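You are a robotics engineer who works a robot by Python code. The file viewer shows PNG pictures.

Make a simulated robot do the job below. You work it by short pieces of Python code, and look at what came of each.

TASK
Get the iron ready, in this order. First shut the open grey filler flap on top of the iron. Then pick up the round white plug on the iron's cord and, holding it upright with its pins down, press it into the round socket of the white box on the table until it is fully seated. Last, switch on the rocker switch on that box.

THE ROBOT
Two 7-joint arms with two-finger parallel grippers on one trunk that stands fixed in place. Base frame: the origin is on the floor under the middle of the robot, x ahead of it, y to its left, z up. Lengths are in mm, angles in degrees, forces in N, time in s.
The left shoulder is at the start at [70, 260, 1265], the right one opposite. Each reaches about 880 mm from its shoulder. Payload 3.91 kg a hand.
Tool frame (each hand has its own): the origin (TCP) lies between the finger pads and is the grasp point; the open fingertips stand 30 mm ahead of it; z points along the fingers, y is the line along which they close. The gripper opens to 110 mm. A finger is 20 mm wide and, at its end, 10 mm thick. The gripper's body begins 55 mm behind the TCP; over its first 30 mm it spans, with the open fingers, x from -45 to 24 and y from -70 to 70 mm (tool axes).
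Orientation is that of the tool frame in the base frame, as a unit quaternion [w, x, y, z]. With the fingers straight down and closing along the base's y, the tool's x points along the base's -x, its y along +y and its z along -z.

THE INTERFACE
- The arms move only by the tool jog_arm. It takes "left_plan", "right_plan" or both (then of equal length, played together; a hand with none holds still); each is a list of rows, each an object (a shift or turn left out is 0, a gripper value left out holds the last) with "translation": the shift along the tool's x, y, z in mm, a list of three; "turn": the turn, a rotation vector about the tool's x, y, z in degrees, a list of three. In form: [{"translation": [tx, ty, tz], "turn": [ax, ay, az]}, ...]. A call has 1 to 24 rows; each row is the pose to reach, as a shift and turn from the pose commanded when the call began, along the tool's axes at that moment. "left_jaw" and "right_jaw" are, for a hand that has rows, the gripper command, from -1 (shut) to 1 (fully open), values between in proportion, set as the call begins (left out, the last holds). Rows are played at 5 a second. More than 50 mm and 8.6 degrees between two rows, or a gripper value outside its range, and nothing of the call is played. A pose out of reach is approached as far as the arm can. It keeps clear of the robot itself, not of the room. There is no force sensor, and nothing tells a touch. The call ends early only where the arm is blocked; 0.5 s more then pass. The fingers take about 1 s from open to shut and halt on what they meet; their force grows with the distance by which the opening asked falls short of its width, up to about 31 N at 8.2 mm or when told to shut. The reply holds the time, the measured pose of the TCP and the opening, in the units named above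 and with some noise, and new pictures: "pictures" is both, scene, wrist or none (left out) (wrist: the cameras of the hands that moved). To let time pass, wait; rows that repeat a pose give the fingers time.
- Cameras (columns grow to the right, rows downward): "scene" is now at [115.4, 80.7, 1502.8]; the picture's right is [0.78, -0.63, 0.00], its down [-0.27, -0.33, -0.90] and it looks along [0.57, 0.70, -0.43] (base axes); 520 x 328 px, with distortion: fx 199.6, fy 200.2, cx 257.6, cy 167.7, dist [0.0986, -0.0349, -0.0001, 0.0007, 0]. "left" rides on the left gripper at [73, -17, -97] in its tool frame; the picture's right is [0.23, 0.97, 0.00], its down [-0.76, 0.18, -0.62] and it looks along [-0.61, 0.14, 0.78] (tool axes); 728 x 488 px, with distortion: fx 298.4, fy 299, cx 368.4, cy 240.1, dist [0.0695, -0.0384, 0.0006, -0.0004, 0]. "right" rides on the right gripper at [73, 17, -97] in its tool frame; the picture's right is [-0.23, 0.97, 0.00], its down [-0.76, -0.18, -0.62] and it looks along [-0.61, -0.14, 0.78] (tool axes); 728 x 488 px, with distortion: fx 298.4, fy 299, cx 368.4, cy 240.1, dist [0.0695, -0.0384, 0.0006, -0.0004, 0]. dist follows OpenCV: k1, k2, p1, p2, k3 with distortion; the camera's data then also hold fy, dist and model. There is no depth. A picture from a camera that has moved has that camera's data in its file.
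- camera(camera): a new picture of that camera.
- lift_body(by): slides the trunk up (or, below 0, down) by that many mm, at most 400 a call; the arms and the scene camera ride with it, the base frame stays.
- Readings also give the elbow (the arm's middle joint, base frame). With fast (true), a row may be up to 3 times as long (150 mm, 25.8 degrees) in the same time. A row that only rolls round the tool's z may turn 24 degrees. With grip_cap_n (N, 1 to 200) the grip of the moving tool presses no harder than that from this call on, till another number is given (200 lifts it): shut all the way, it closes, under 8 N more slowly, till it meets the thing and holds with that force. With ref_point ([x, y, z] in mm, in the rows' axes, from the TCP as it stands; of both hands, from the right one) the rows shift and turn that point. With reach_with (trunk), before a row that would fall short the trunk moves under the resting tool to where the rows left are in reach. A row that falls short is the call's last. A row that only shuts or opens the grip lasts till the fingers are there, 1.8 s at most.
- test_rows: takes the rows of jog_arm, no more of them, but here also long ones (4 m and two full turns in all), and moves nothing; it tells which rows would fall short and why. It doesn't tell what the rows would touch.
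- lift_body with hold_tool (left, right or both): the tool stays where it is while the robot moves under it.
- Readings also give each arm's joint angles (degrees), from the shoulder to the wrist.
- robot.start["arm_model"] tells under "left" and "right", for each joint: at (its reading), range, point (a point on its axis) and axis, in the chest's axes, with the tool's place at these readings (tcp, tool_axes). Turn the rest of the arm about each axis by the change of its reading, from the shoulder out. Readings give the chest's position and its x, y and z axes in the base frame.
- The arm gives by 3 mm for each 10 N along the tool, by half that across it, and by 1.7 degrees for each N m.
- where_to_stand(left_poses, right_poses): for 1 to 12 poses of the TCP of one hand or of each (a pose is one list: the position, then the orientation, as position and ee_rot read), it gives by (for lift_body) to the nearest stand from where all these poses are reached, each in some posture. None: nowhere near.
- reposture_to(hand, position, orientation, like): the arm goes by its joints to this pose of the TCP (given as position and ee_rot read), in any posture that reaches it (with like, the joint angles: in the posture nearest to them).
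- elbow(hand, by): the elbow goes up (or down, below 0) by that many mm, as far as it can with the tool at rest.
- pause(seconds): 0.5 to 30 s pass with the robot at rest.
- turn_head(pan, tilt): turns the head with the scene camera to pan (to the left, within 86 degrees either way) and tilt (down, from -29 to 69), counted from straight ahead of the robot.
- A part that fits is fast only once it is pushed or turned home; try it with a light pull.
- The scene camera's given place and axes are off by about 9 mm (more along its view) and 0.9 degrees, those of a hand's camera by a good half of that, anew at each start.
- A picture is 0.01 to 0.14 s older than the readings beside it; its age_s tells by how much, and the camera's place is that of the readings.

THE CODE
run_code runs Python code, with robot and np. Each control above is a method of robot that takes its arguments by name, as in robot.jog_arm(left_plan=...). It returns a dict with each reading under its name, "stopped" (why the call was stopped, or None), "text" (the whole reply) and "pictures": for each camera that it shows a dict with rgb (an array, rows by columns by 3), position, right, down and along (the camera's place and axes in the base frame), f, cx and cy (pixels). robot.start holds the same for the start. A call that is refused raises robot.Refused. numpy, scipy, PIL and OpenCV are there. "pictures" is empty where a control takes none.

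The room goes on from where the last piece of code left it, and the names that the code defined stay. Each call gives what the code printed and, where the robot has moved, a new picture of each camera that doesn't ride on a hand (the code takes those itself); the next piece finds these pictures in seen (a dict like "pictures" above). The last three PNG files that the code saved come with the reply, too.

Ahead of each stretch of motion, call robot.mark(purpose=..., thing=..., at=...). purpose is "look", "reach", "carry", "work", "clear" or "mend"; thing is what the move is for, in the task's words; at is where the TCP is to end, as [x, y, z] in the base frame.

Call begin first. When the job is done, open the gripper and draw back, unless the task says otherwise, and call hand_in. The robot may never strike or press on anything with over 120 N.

Request:
begin()

```text
The code runs in /workdir/runs/start0.
t: 0.0
left_position: [352.5, 500.2, 1222.7]
left_ee_rot: [0.0, 0.0, 1.0, 0.0]
left_grip_width: 109.8
left_joint angles: [-2.2, 128.4, 10.7, 118.2, -75.6, 36.8, 127.6]
left_elbow: [110.0, 550.8, 1504.0]
right_position: [385.7, 10.6, 1234.6]
right_ee_rot: [0.0, -0.001, 1.0, 0.001]
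right_grip_width: 109.8
right_joint angles: [138.1, 0.9, -102.0, 107.8, -62.1, 42.1, -157.6]
right_elbow: [327.2, -236.8, 1544.9]
trunk travel left (down, up): [-775.0, 165.0]
chest position: [0.4, 2.1, 1265.1]
chest axes: [[1.0, 0.0004, -0.0001], [-0.0004, 1.0, -0.0002], [0.0001, 0.0002, 1.0]]
head pan, tilt: [50.9, 25.4]
at 0 s; pictures: scene
```

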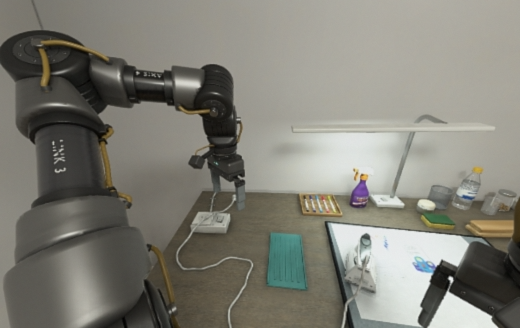

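```python
import numpy as np, cv2
from PIL import Image
print({k:v for k,v in robot.start.items() if k not in ('pictures','text')})
def save(p,name,s=1):
    im=Image.fromarray(p['rgb'])
    if s!=1: im=im.resize((int(im.width*s),int(im.height*s)),Image.LANCZOS)
    im.save(name)
P0={}
for c in ['scene','left','right']:
    r=robot.camera(camera=c)
    p=r['pictures'][c]; P0[c]=p
    print(c,{k:v for k,v in p.items() if k!='rgb'})
    save(p,c+'0.png',3 if c=='scene' else 2)
```

```text
{'stopped': None, 't': 0.0, 'left_position': [352.5, 500.2, 1222.7], 'left_ee_rot': [0.0, 0.0, 1.0, 0.0], 'left_grip_width': 109.8, 'left_joint angles': [-2.2, 128.4, 10.7, 118.2, -75.6, 36.8, 127.6], 'left_elbow': [110.0, 550.8, 1504.0], 'right_position': [385.7, 10.6, 1234.6], 'right_ee_rot': [0.0, -0.001, 1.0, 0.001], 'right_grip_width': 109.8, 'right_joint angles': [138.1, 0.9, -102.0, 107.8, -62.1, 42.1, -157.6], 'right_elbow': [327.2, -236.8, 1544.9], 'trunk travel left (down, up)': [-775.0, 165.0], 'chest position': [0.4, 2.1, 1265.1], 'chest axes': [[1.0, 0.0004, -0.0001], [-0.0004, 1.0, -0.0002], [0.0001, 0.0002, 1.0]], 'head pan, tilt': [50.9, 25.4], 'arm_model': {'left': {'at': [-2.21, 128.44, 10.72, 118.23, -75.62, 36.76, 127.55], 'range': [[-66.0, 170.0], [-23.0, 147.0], [-147.0, 147.0], [2.0, 144.0], [-84.0, 84.0], [-115.0, 115.0], [-172.0, 172.0]], 'point': [[69.8, 187.5, 0.1], [69.8, 259.9, 0.1], [72.6, 348.8, 70.7], [109.5, 552.6, 238.6], [323.9, 462.7, 211.0], [352.2, 499.5, 148.9], [352.2, 499.5, 93.9]], 'axis': [[0.0, -1.0, -0.0002], [0.9993, 0.0, -0.0384], [-0.0239, -0.7831, -0.6214], [0.1563, 0.611, -0.776], [-0.4881, -0.6352, -0.5985], [-0.793, 0.6092, 0.0001], [0.0, -0.0002, 1.0]], 'slides': [False, False, False, False, False, False, False], 'tcp': [352.2, 499.5,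 -41.1], 'tool_axes': [[-1.0, -0.0003, 0.0], [-0.0003, 1.0, 0.0002], [0.0, 0.0002, -1.0]]}, 'right': {'at': [138.11, 0.94, -101.96, 107.77, -62.06, 42.06, -157.64], 'range': [[-66.0, 170.0], [-23.0, 147.0], [-147.0, 147.0], [2.0, 144.0], [-84.0, 84.0], [-115.0, 115.0], [-172.0, 172.0]], 'point': [[69.8, -188.1, 0.0], [69.8, -260.4, 0.0], [145.6, -262.3, 84.5], [327.6, -236.4, 277.8], [338.0, -10.2, 218.0], [386.0, 9.6, 160.4], [386.1, 9.6, 105.4]], 'axis': [[0.0, -1.0, -0.0002], [0.7445, 0.0002, -0.6676], [0.6675, -0.0165, 0.7444], [-0.7261, 0.2071, 0.6557], [0.686, 0.2828, 0.6704], [-0.3814, 0.9244, 0.0004], [0.0003, 0.0006, -1.0]], 'slides': [False, False, False, False, False, False, False], 'tcp': [386.1, 9.7, -29.6], 'tool_axes': [[-1.0, -0.0011, -0.0003], [-0.0011, 1.0, 0.0006], [0.0003, 0.0006, -1.0]]}}}
scene {'position': array([ 115.4,   80.7, 1502.8]), 'right': array([ 7.762e-01, -6.305e-01,  1.000e-04]), 'down': array([-0.2705, -0.3331, -0.9032]), 'along': array([ 0.5695,  0.7011, -0.4291]), 'f': 199.6, 'cx': 257.6, 'cy': 167.7, 'fy': 200.2, 'dist': array([ 0.0986, -0.0349, -0.0001,  0.0007,  0.    ]), 'model': 'radial', 'age_s': 0.098}
left {'position': array([ 279.5,  482.6, 1319.6]), 'right': array([-2.271e-01,  9.739e-01, -7.000e-04]), 'down': array([0.7628, 0.1783, 0.6216]), 'along': array([ 0.6055,  0.1406, -0.7833]), 'f': 298.4, 'cx': 368.4, 'cy': 240.1, 'fy': 299.0, 'dist': array([ 0.0695, -0.0384,  0.0006, -0.0004,  0.    ]), 'model': 'radial', 'age_s': 0.096}
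right {'position': array([ 311.9,   28.1, 1332.7]), 'right': array([2.260e-01, 9.742e-01, 4.000e-04]), 'down': array([ 0.7619, -0.177 ,  0.6231]), 'along': array([ 0.607 , -0.1404, -0.7822]), 'f': 298.4, 'cx': 368.4, 'cy': 240.1, 'fy': 299.0, 'dist': array([ 0.0695, -0.0384,  0.0006, -0.0004,  0.    ]), 'model': 'radial', 'age_s': 0.095}
at 0 s; pictures: scene0.png, left0.png, right0.png
```

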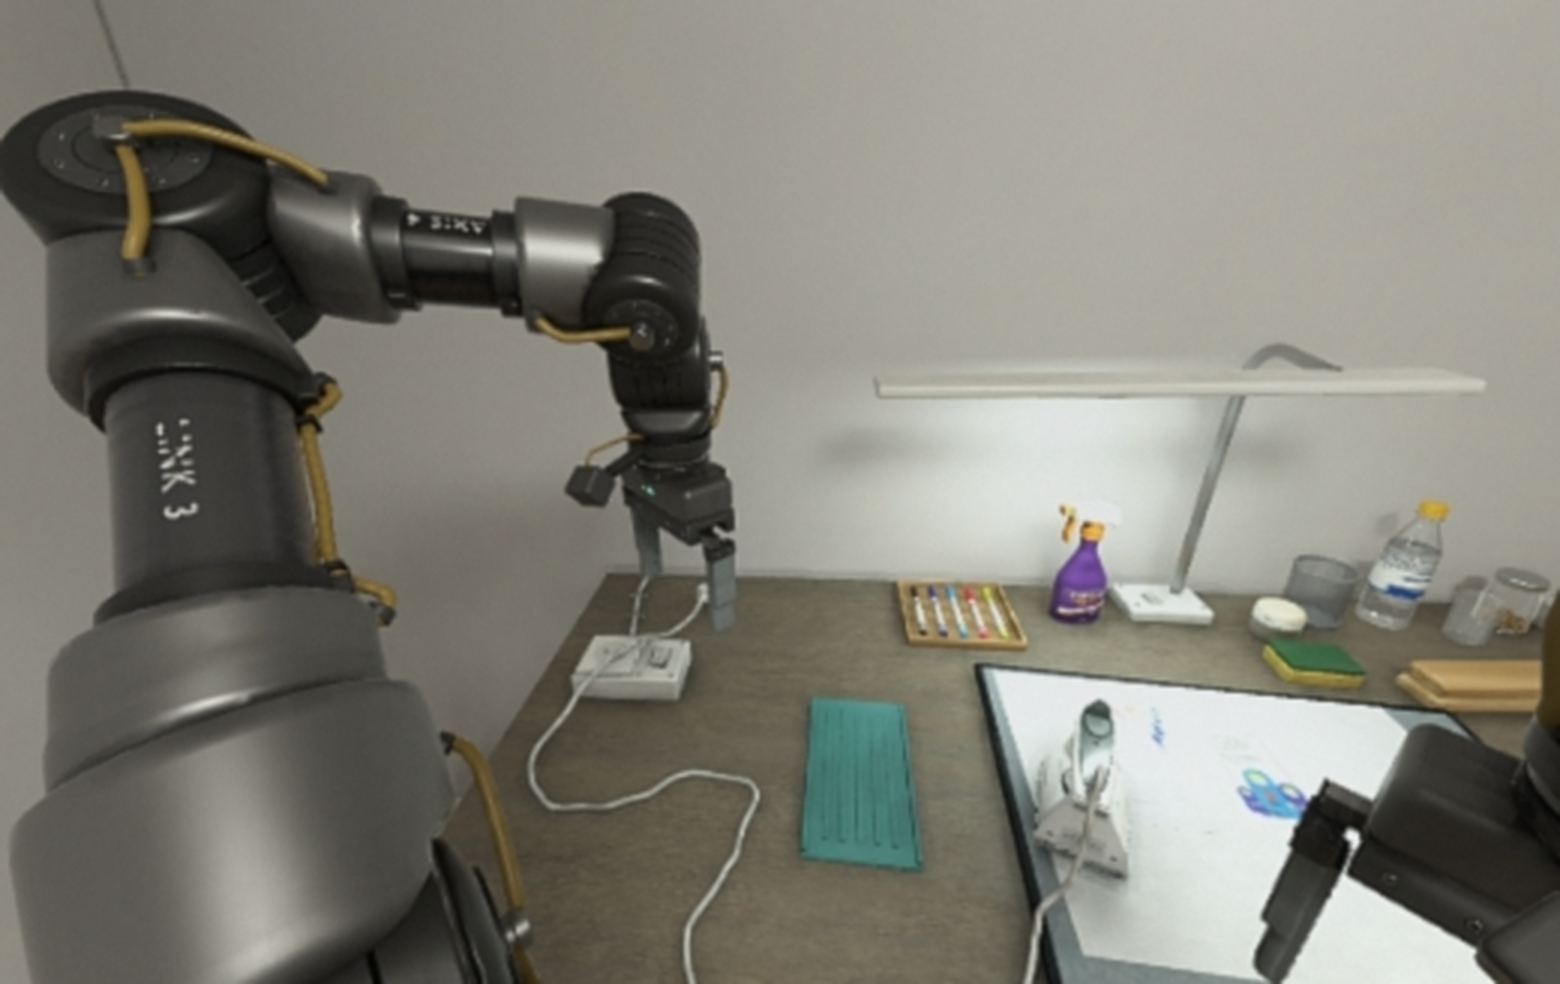

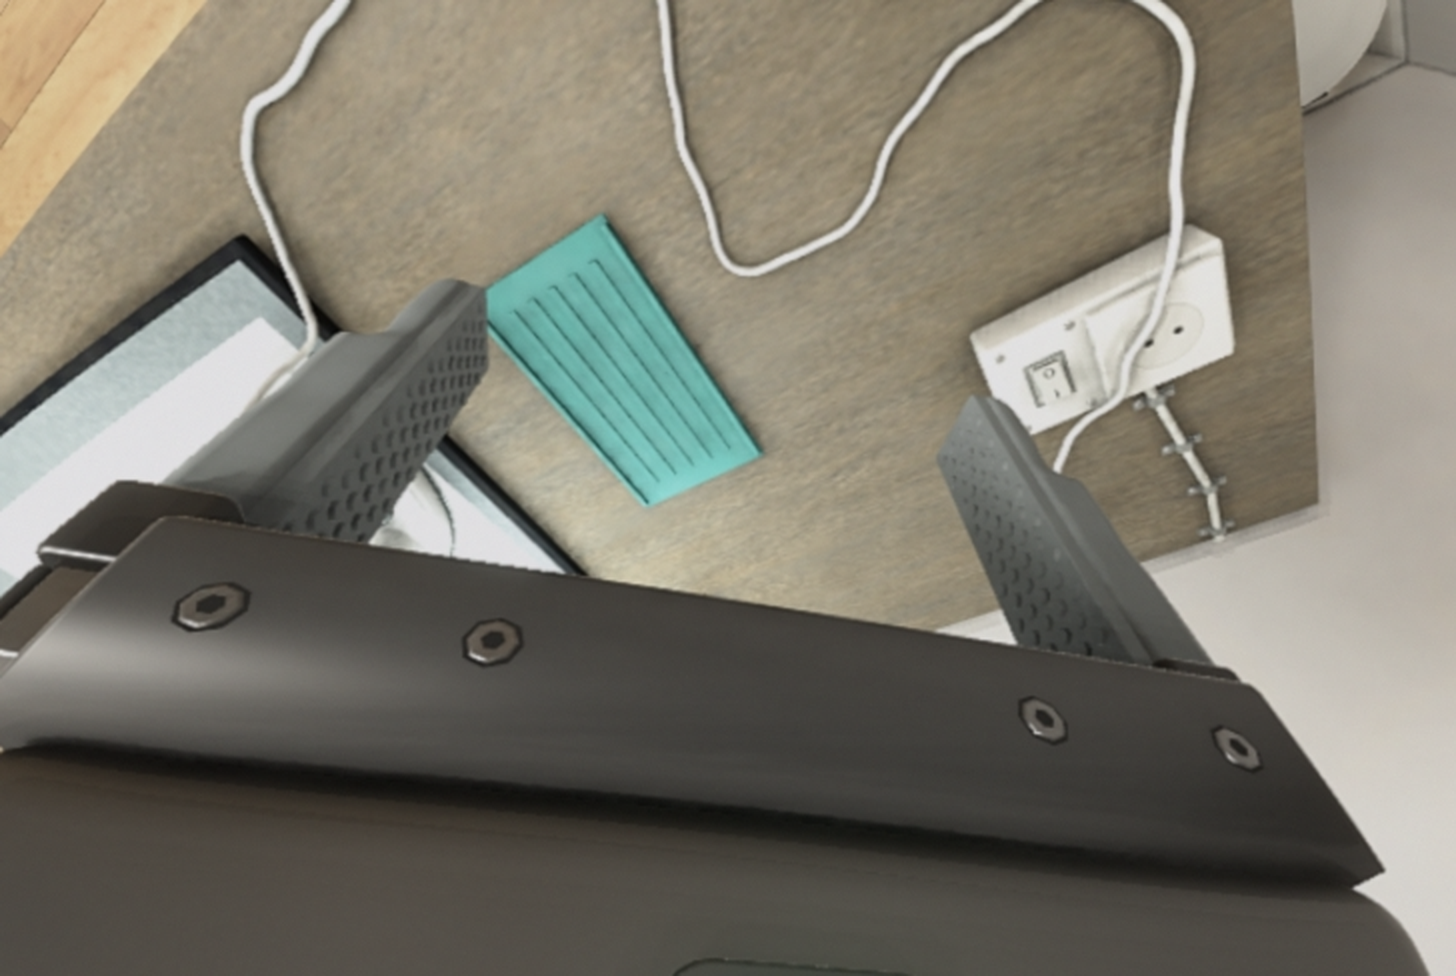

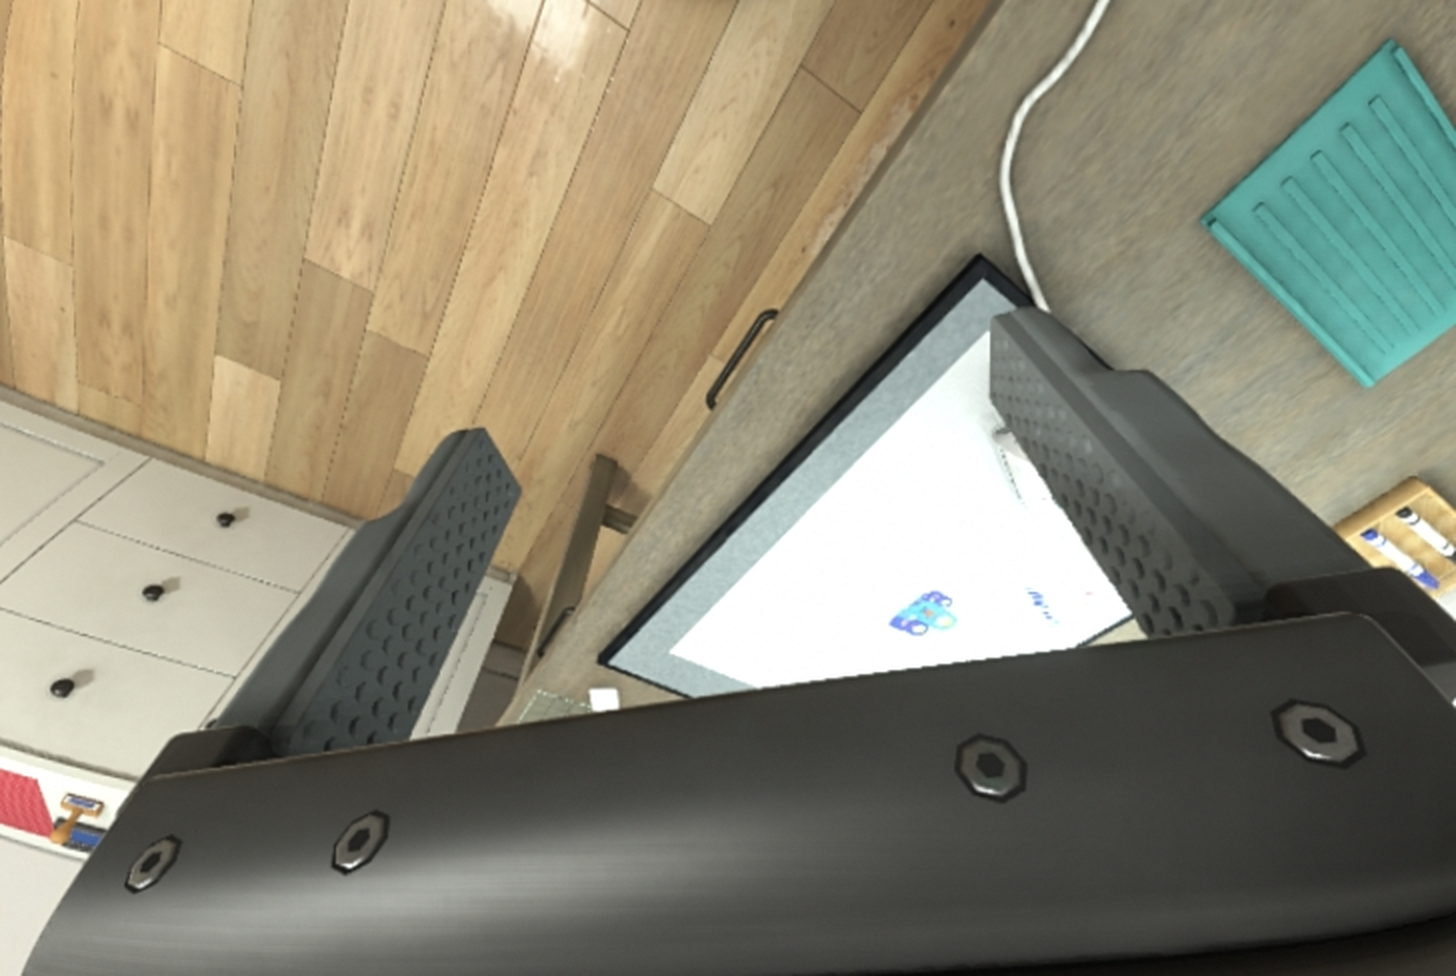

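```python
from scipy.spatial.transform import Rotation as Rot
def Kd(p):
    return np.array([[p['f'],0,p['cx']],[0,p['fy'],p['cy']],[0,0,1.]]),np.array(p['dist'],float)
def Rc(p):
    R=np.array([p['right'],p['down'],p['along']],float).T
    u,s,vt=np.linalg.svd(R); return u@vt
def ray(p,u,v):
    K,d=Kd(p)
    x=cv2.undistortPointsIter(np.array([[[u,v]]],float),K,d,None,None,(3,100,1e-9))[0,0]
    r=Rc(p)@np.array([x[0],x[1],1]); return np.array(p['position'],float),r/np.linalg.norm(r)
def onz(p,u,v,z):
    o,r=ray(p,u,v); return o+r*(z-o[2])/r[2]
def proj(p,X):
    K,d=Kd(p); X=np.atleast_2d(np.array(X,float))
    Xc=(X-p['position'])@Rc(p)
    return cv2.projectPoints(Xc,np.zeros(3),np.zeros(3),K,d)[0][:,0]
def tri(*obs):
    A=np.zeros((3,3));b=np.zeros(3);rs=[]
    for p,u,v in obs:
        o,r=ray(p,u,v);M=np.eye(3)-np.outer(r,r);A+=M;b+=M@o;rs.append((o,M))
    X=np.linalg.solve(A,b)
    return X.round(1),[round(float(np.linalg.norm(M@(X-o))),1) for o,M in rs]
def crop(p,box,s,name,grid=0,pts=None):
    from PIL import ImageDraw
    x0,y0,x1,y1=box
    im=Image.fromarray(p['rgb']).crop(box).resize((int((x1-x0)*s),int((y1-y0)*s)),Image.BICUBIC)
    d=ImageDraw.Draw(im)
    if grid:
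        for x in range((x0//grid+1)*grid,x1,grid):
            d.line([((x-x0+.5)*s,0),((x-x0+.5)*s,8)],fill='red'); d.text(((x-x0+.5)*s+2,8),str(x),fill='red')
        for y in range((y0//grid+1)*grid,y1,grid):
            d.line([(0,(y-y0+.5)*s),(8,(y-y0+.5)*s)],fill='red'); d.text((10,(y-y0+.5)*s-5),str(y),fill='red')
    if pts is not None:
        for u,v in pts:
            a,b=(u-x0+.5)*s,(v-y0+.5)*s
            d.ellipse([a-2,b-2,a+2,b+2],fill='red')
    im.save(name)
S,L,R_=P0['scene'],P0['left'],P0['right']
def h2(u,v): return (u/2-.25,v/2-.25)
def h3(u,v): return (u/3-.33,v/3-.33)
print('mat corners')
print(tri((S,*h3(803,855)),(L,*h2(604,215)),(R_,*h2(1395,42))))
print(tri((S,*h3(921,868)),(R_,*h2(1203,220))))
print(tri((S,*h3(812,699)),(L,*h2(762,455))))
print(tri((S,*h3(905,704)),(L,*h2(648,506)),(R_,*h2(1369,387))))
print('box top')
print(tri((S,*h3(572,677)),(L,*h2(1222,240))))
print(tri((S,*h3(681,680)),(L,*h2(972,333))))
print(tri((S,*h3(594,636)),(L,*h2(1234,352))))
print('table corner',tri((S,*h3(608,574)),(L,*h2(1318,503))))
crop(S,(320,215,400,310),12,'a.png',10)
crop(S,(180,180,260,245),14,'b.png',10)
crop(L,(470,100,640,280),6,'c.png',10)
```

```text
mat corners
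(array([419.8, 414.7, 870. ]), [9.3, 4.5, 7.7])
(array([503.1, 312.9, 885.2]), [3.9, 3.9])
(array([599.2, 582. , 853.9]), [3.4, 3.4])
(array([680.4, 482.5, 874.5]), [6.1, 4.8, 8.2])
box top
(array([341.3, 872.3, 840.2]), [2.8, 2.8])
(array([434.6, 695.2, 898.2]), [6.1, 6.1])
(array([421. , 966.9, 823.3]), [0.8, 0.8])
table corner (array([ 662.2, 1472.7,  613.5]), [5.1, 5.1])
at 0 s; pictures: a.png, b.png, c.png
```

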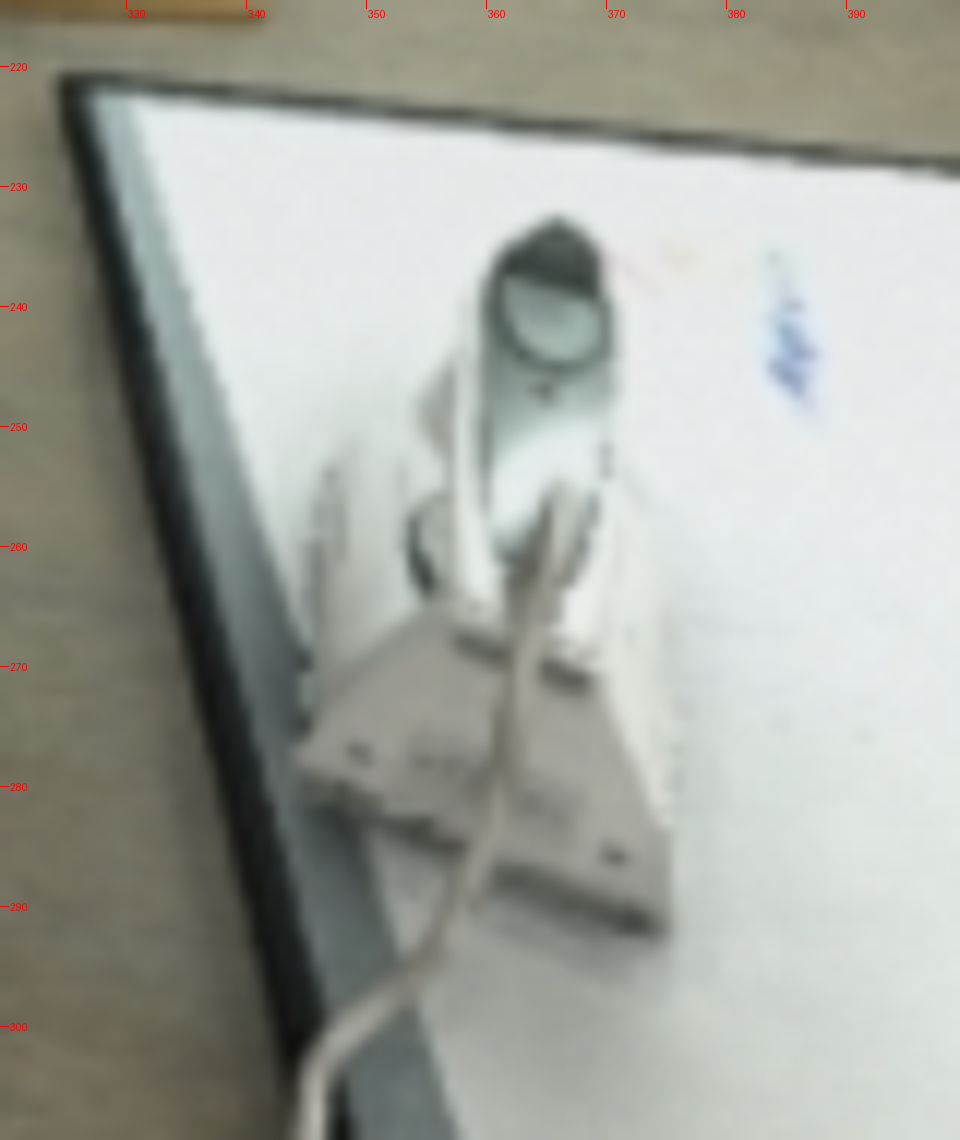

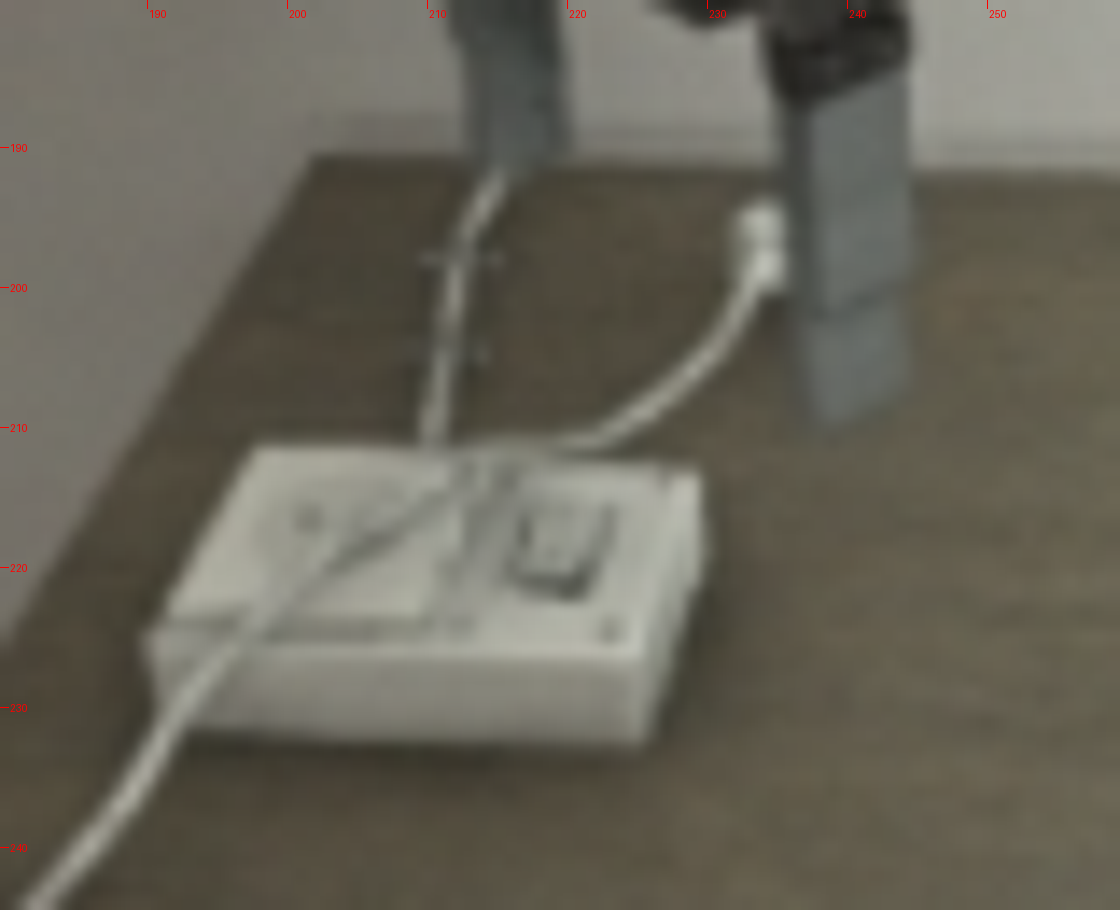

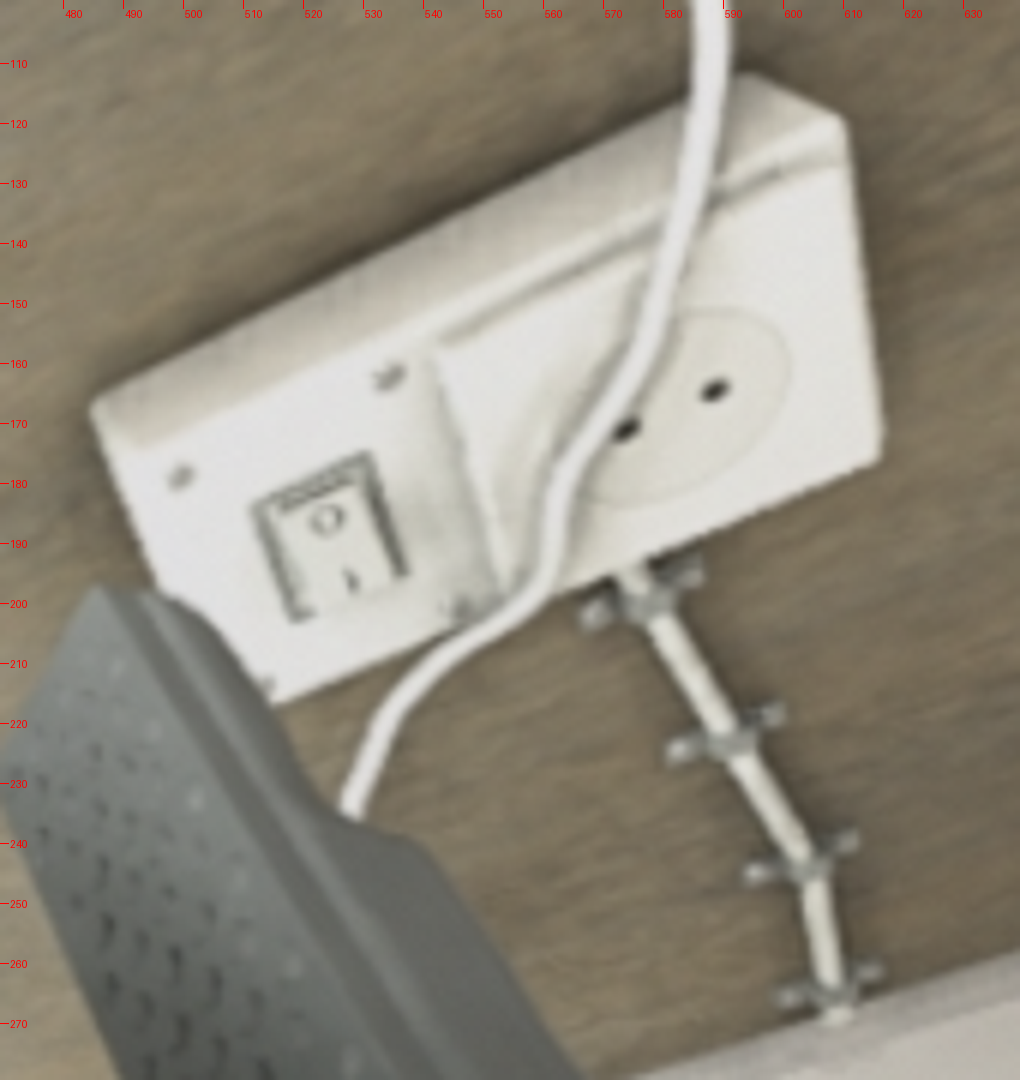

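```python
def avg(c,n=6):
    ps=[robot.camera(camera=c)['pictures'][c] for i in range(n)]
    p=dict(ps[-1]); p['rgb']=np.mean([q['rgb'].astype(float) for q in ps],0).round().astype(np.uint8)
    for k in ['position','right','down','along']: p[k]=np.mean([q[k] for q in ps],0)
    return p
S=avg('scene',10);L=avg('left',6);R_=avg('right',6)
print('LR mat',tri((L,*h2(604,215)),(R_,*h2(1395,42))),tri((L,*h2(648,506)),(R_,*h2(1369,387))))
print('LR pad corner',tri((L,*h2(243,236)),(R_,*h2(981,256))), tri((L,*h2(266,317)),(R_,*h2(990,325))))
for z in (860,870,880):
    print(z)
    print(' iron heel',onz(S,344,280,z+15).round(),onz(S,375,293,z+15).round())
    print(' flap',onz(S,366,234,z+150).round())
    print(' plug',onz(S,234,198,z+10).round())
    print(' lamp base',onz(S,393,198,z+20).round())
    print(' table corner',onz(S,202,191,z).round(),onz(L,*h2(1318,503),z).round())
    print(' box', onz(L,610,120,z+35).round(),onz(S,190,224.5,z+35).round(), onz(L,493,174,z+35).round(),onz(S,225.5,226,z+35).round())
    print(' socket', onz(L,581,167.5,z+40).round(),'switch',onz(L,525,190,z+38).round())
    print(' mat',onz(S,*h3(803,855),z+5).round(),onz(L,*h2(604,215),z+5).round(),onz(R_,*h2(1395,42),z+5).round())
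crop(S,(335,220,395,300),14,'a.png',10)
crop(L,(150,200,260,300),9,'b.png',10)
crop(R_,(470,180,600,340),7,'c.png',10)
```

```text
LR mat (array([418.2, 418.8, 875.5]), [3.4, 3.4]) (array([678.9, 484.5, 878.2]), [5.9, 5.9])
LR pad corner (array([496.1, 171.4, 871.2]), [5.0, 5.0]) (array([551.6, 177.7, 878.7]), [3.5, 3.5])
860
 iron heel [627. 258. 875.] [662. 178. 875.]
 flap [ 726.  261. 1010.]
 plug [605. 892. 870.]
 lamp base [1267.  348.  880.]
 table corner [ 506. 1089.  860.] [ 532. 1126.  860.]
 box [333. 829. 895.] [325. 811. 895.] [439. 715. 895.] [440. 703. 895.]
 socket [400. 832. 900.] switch [452. 775. 898.]
 mat [422. 407. 865.] [418. 417. 865.] [424. 429. 865.]
870
 iron heel [618. 255. 885.] [654. 177. 885.]
 flap [ 714.  257. 1020.]
 plug [597. 880. 880.]
 lamp base [1249.  344.  890.]
 table corner [ 499. 1073.  870.] [ 526. 1112.  870.]
 box [332. 821. 905.] [322. 799. 905.] [435. 710. 905.] [434. 692. 905.]
 socket [397. 824. 910.] switch [448. 768. 908.]
 mat [417. 402. 875.] [415. 419. 875.] [422. 420. 875.]
880
 iron heel [610. 252. 895.] [645. 175. 895.]
 flap [ 701.  254. 1030.]
 plug [589. 867. 890.]
 lamp base [1230.  339.  900.]
 table corner [ 493. 1058.  880.] [ 521. 1098.  880.]
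 box [330. 812. 915.] [319. 787. 915.] [431. 704. 915.] [429. 682. 915.]
 socket [394. 815. 920.] switch [444. 761. 918.]
 mat [412. 397. 885.] [412. 420. 885.] [419. 412. 885.]
at 0 s; pictures: a.png, b.png, c.png
```

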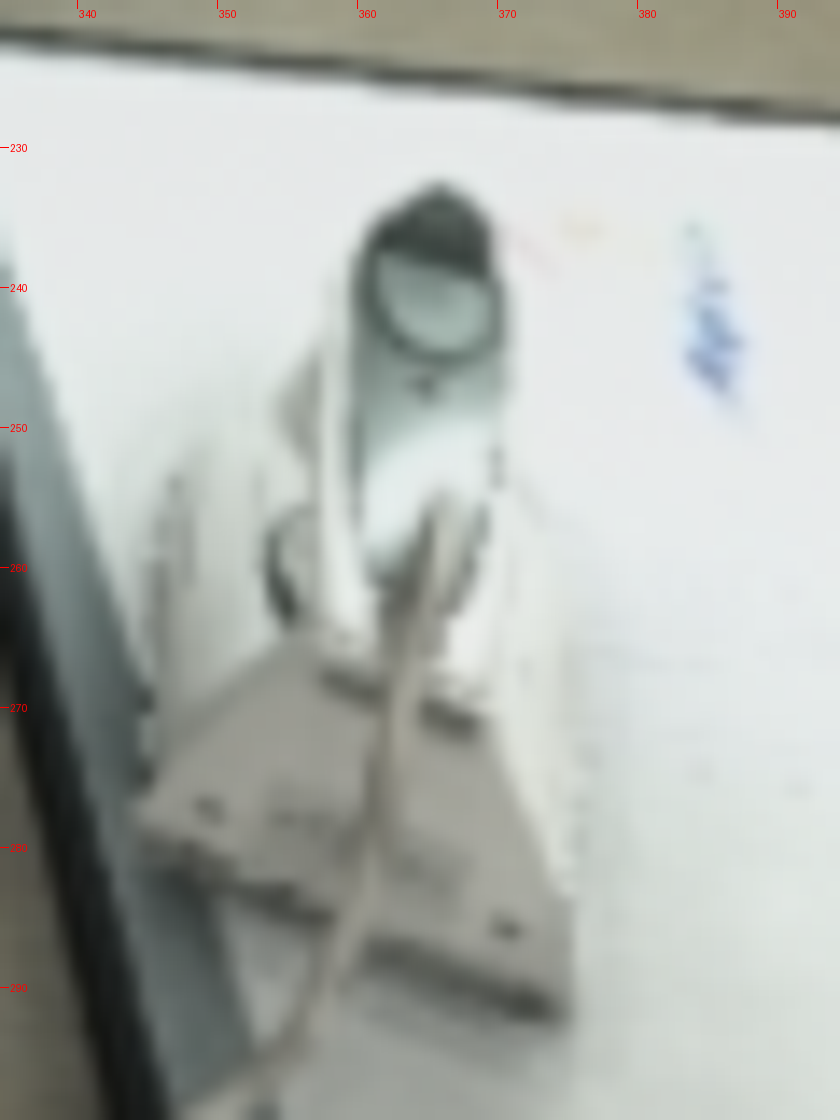

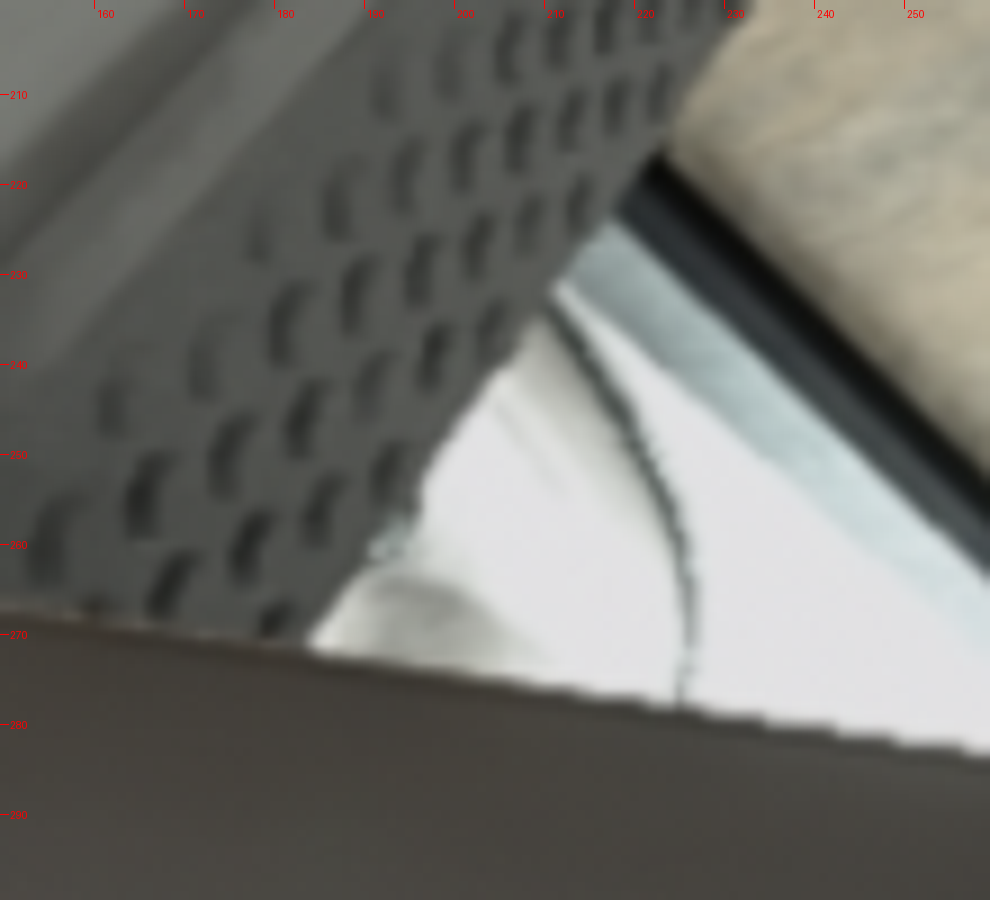

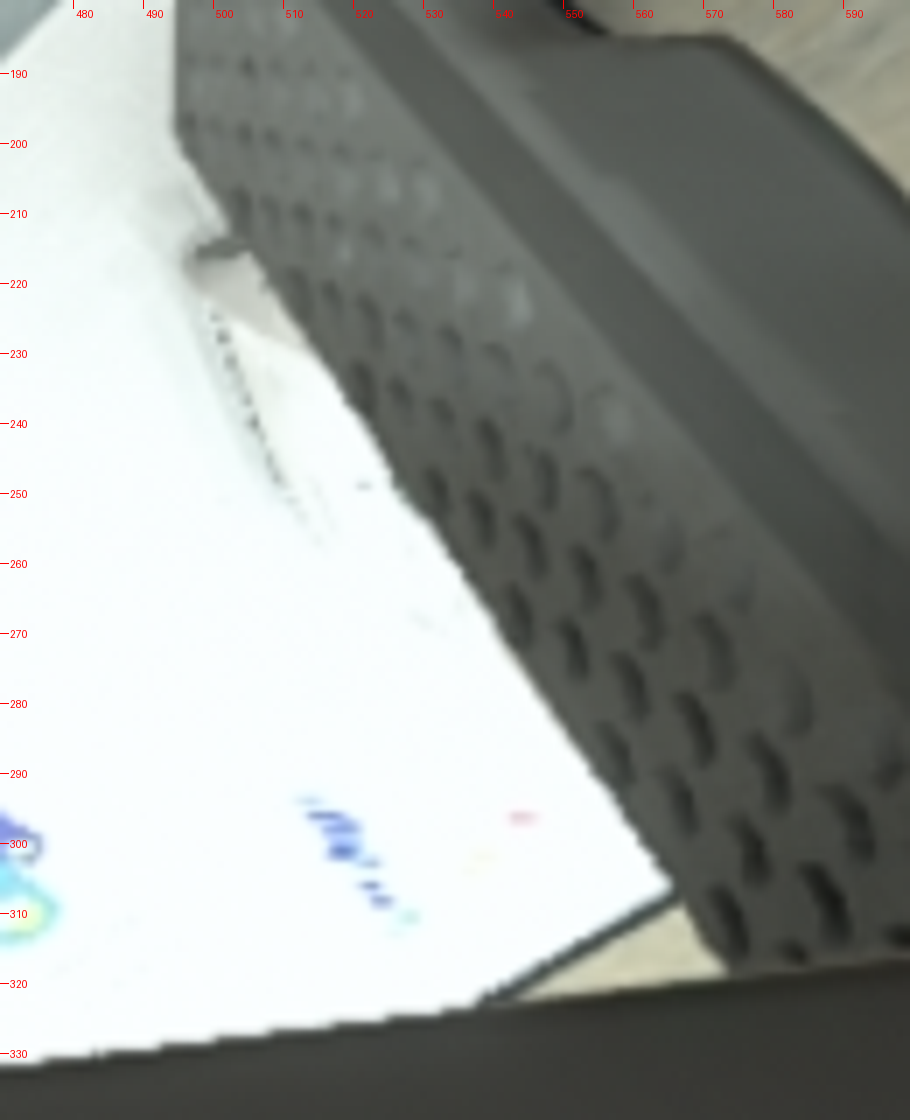

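```python
from scipy.spatial.transform import Slerp
def q2R(q): return Rot.from_quat([q[1],q[2],q[3],q[0]])
def R2q(R): q=R.as_quat(); return [float(q[3]),float(q[0]),float(q[1]),float(q[2])]
R0=Rot.from_matrix(np.diag([-1.,1,-1]))
def ori(az,tilt,roll=0): return Rot.from_euler('z',az,degrees=True)*Rot.from_euler('y',-tilt,degrees=True)*R0*Rot.from_euler('z',roll,degrees=True)
cmd={h:(np.array(robot.start[h+'_position'],float),q2R(robot.start[h+'_ee_rot'])) for h in ('left','right')}
last=robot.start
def rows_of(poses,h='left',frm=None):
    p0,r0=frm or cmd[h]
    return [{'translation':[float(x) for x in r0.inv().apply(np.array(p)-p0)],'turn':[float(x) for x in (r0.inv()*r).as_rotvec(degrees=True)]} for p,r in poses]
def path(wps,h='left',step=35,astep=6,n=None,ease=True,frm=None,smooth=True):
    """smooth path through the waypoints (p,R)"""
    from scipy.interpolate import PchipInterpolator
    st=frm or cmd[h]
    ps=[st[0]]+[np.array(w[0],float) for w in wps]; rs=[st[1]]+[w[1] for w in wps]
    seg=[max(np.linalg.norm(ps[i+1]-ps[i])/step,np.degrees((rs[i].inv()*rs[i+1]).magnitude())/astep,1e-3) for i in range(len(wps))]
    s=np.r_[0,np.cumsum(seg)]
    if n is None: n=int(np.ceil(s[-1]))+(1 if ease else 0)
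    n=max(n,1)
    if ease and n>=4:
        w=np.ones(n); w[0]=w[-1]=.5; t=np.cumsum(w)/w.sum()*s[-1]
    else: t=np.arange(1,n+1)/n*s[-1]
    t=np.minimum(t,s[-1])
    if smooth and len(ps)>2: P=PchipInterpolator(s,np.array(ps))(t)
    else: P=np.array([np.interp(t,s,np.array(ps)[:,k]) for k in range(3)]).T
    Rr=Slerp(s,Rot.concatenate(rs))(t)
    return [(P[i],Rr[i]) for i in range(n)]
def show(r,h='left'):
    p=np.array(r[h+'_position']);Rm=q2R(r[h+'_ee_rot'])
    print('t',r['t'],'stopped',r['stopped'],'pos',p,'err',(p-cmd[h][0]).round(1),'rot err',(Rm*cmd[h][1].inv()).as_rotvec(degrees=True).round(1),'grip',r[h+'_grip_width'])
    print('  joints',r[h+'_joint angles'],'elbow',r[h+'_elbow'],'chest',r.get('chest position'))
def play(poses,h='left',jaw=None,**kw):
    global last
    a={h+'_plan':rows_of(poses,h)}
    if jaw is not None: a[h+'_jaw']=jaw
    r=robot.jog_arm(**a,**kw); last=r
    cmd[h]=(np.array(poses[-1][0],float),poses[-1][1])
    show(r,h)
    if r['stopped']: print(r['text'])
    return r
def test(poses,h='left'):
    r=robot.test_rows(**{h+'_plan':rows_of(poses,h)}); print(r['text']); return r
def pose7(p,R): return [float(x) for x in p]+R2q(R)
Rv=ori(-28,35); pv=np.array([750,270,990])-190*Rv.apply([0,0,1]); print(pv)
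pp=path([(pv,Rv)]); print(len(pp)); test(pp)
print(robot.where_to_stand(left_poses=[pose7([397,824,950],ori(50,0))])['text'])
for t in (0,30,45,60,80):
    print(t,robot.where_to_stand(left_poses=[pose7([597,880,895],ori(50,t))])['text'])
print('cord end in left picture',onz(L,527,235,875).round(),onz(L,535,216,880).round())
```

```text
[ 653.77679258  321.16278693 1145.63888841]
12
every row is in reach
by: -100.0
0 by: None
30 by: None
45 by: None
60 by: -200.0
80 by: -300.0
cord end in left picture [545. 845. 875.] [501. 831. 880.]
at 0 s; pictures: scene
```

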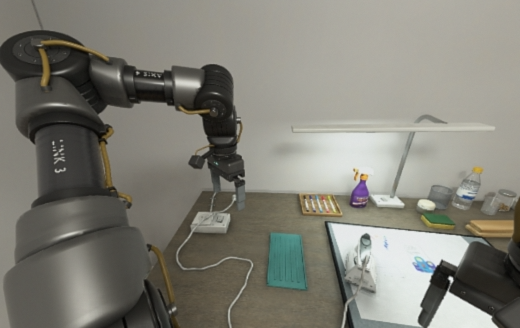

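```python
robot.mark(purpose='reach',thing='grey filler flap on the iron',at=[float(x) for x in pv])
r=play(pp,jaw=-1)
L1=avg('left',4);S1=avg('scene',8)
save(L1,'a.png',2); crop(S1,(170,170,290,250),10,'b.png',10)
```

```text
t 3.0 stopped None pos [ 653.4  321.3 1147.2] err [-0.4  0.1  1.6] rot err [ 0.2 -0.2  0. ] grip 0.0
  joints [-48.3, 140.8, 34.3, 97.1, -27.1, 11.1, 122.8] elbow [315.9, 485.9, 1448.1] chest [0.3, 2.2, 1265.4]
at 3 s; pictures: scene, a.png, b.png
```

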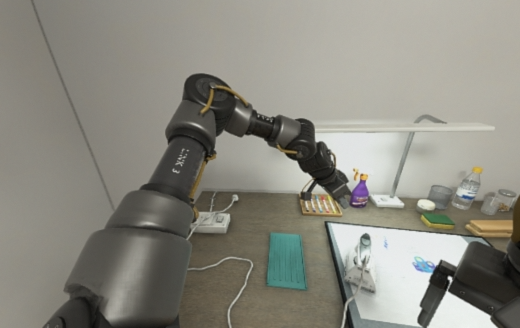

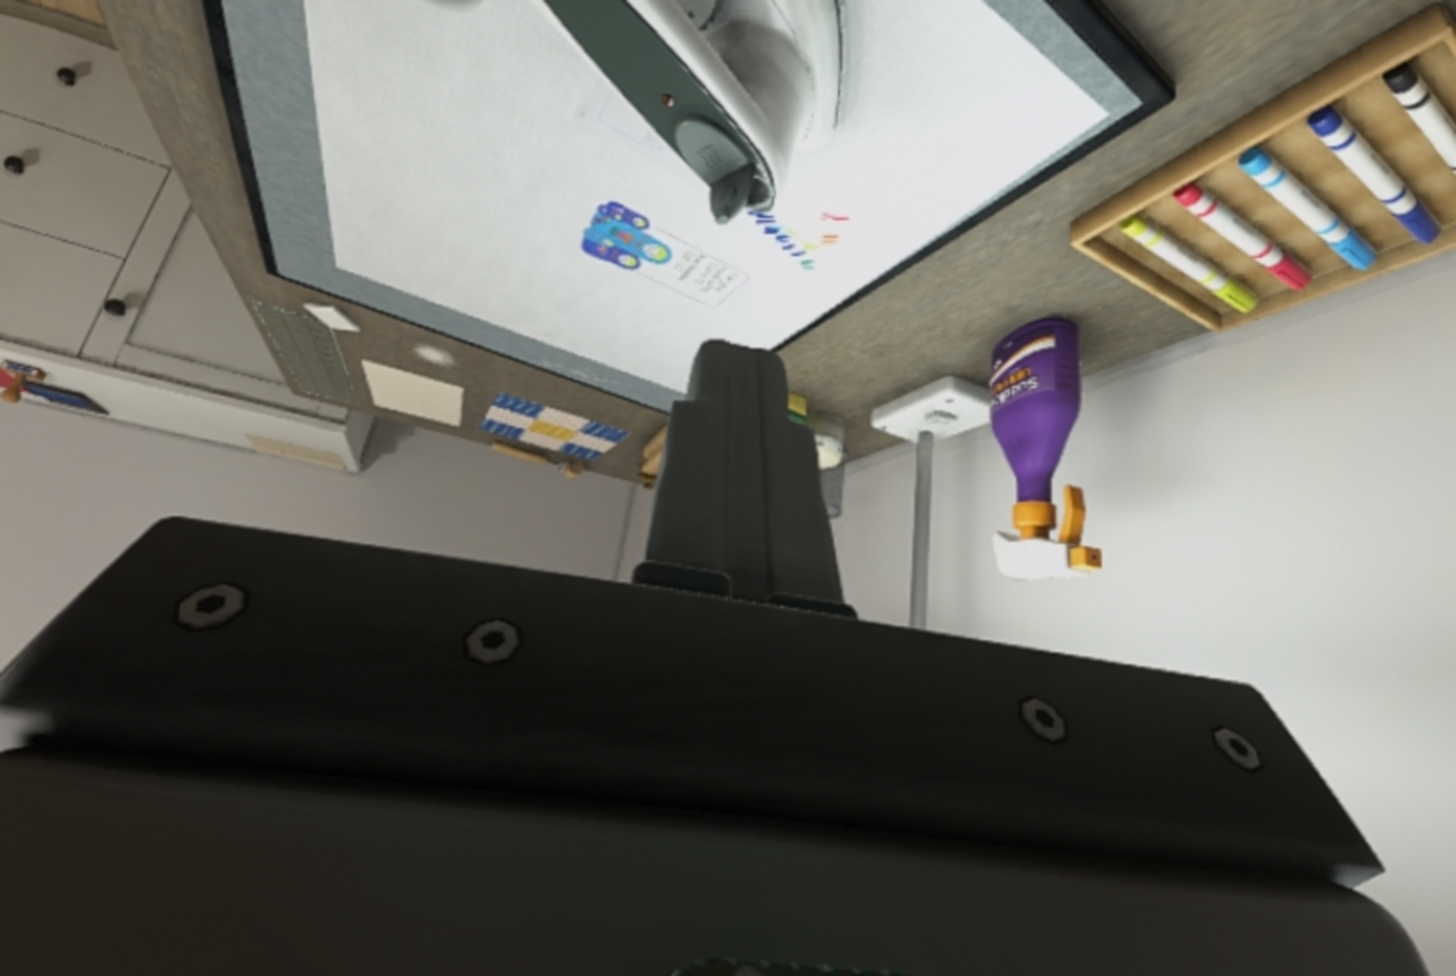

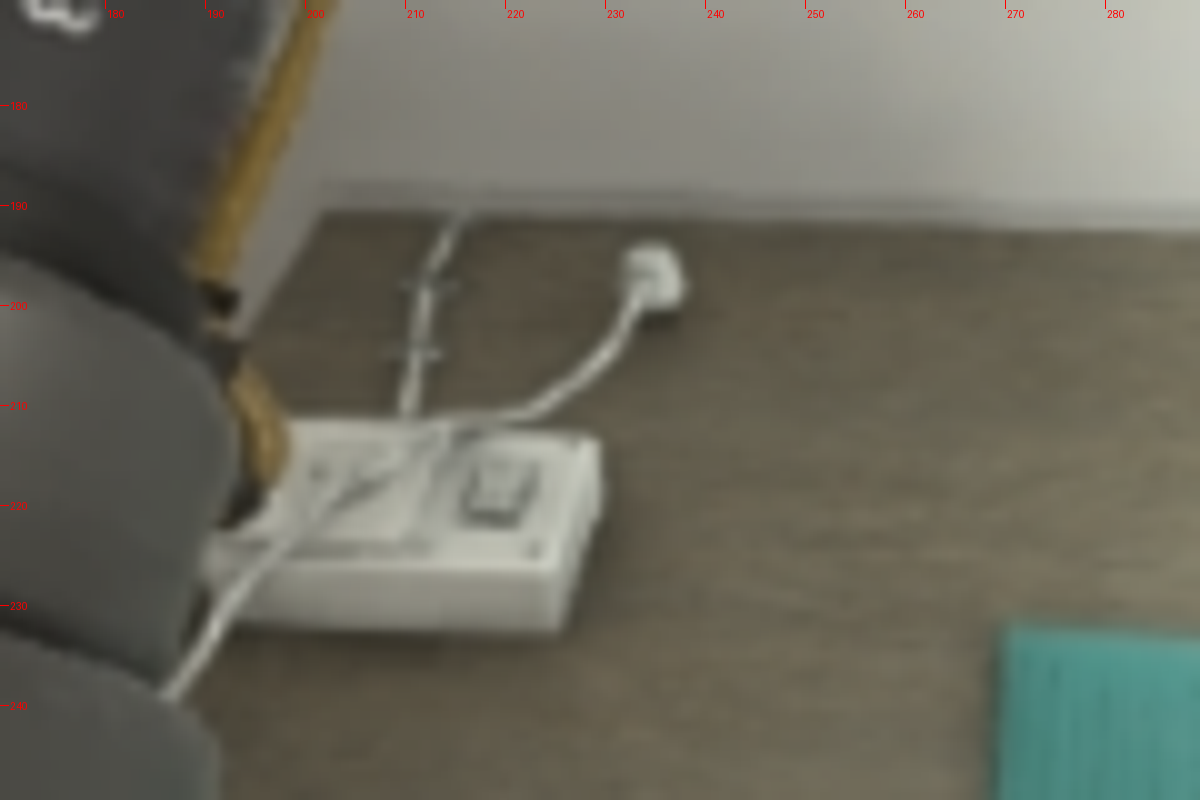

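```python
L1=avg('left',10)
crop(L1,(320,35,400,120),12,'a.png',10)
crop(L1,(200,0,450,130),5,'b.png',10)
crop(S1,(352,228,380,252),36,'c.png',2)
print('led',tri((S1,364.8,246.8),(L1,*h2(668,100))))
print('tip',tri((S1,366,233),(L1,*h2(720,220))))
print('pad corner',tri((S1,*h3(976,663)),(L1,*h2(1175,97))))
print('marker tray',tri((S1,*h3(1026,648)),(L1,*h2(1071,240))),tri((S1,*h3(907,644)),(L1,*h2(1443,5))))
```

```text
led (array([710.5, 250.7, 970.5]), [1.9, 1.9])
tip (array([ 743. ,  266.6, 1000.2]), [0.1, 0.1])
pad corner (array([847.9, 472.9, 859.8]), [0.5, 0.5])
marker tray (array([936.7, 440. , 870.7]), [3.9, 3.9]) (array([831.9, 594.4, 829.5]), [1.0, 1.0])
at 3 s; pictures: a.png, b.png, c.png
```

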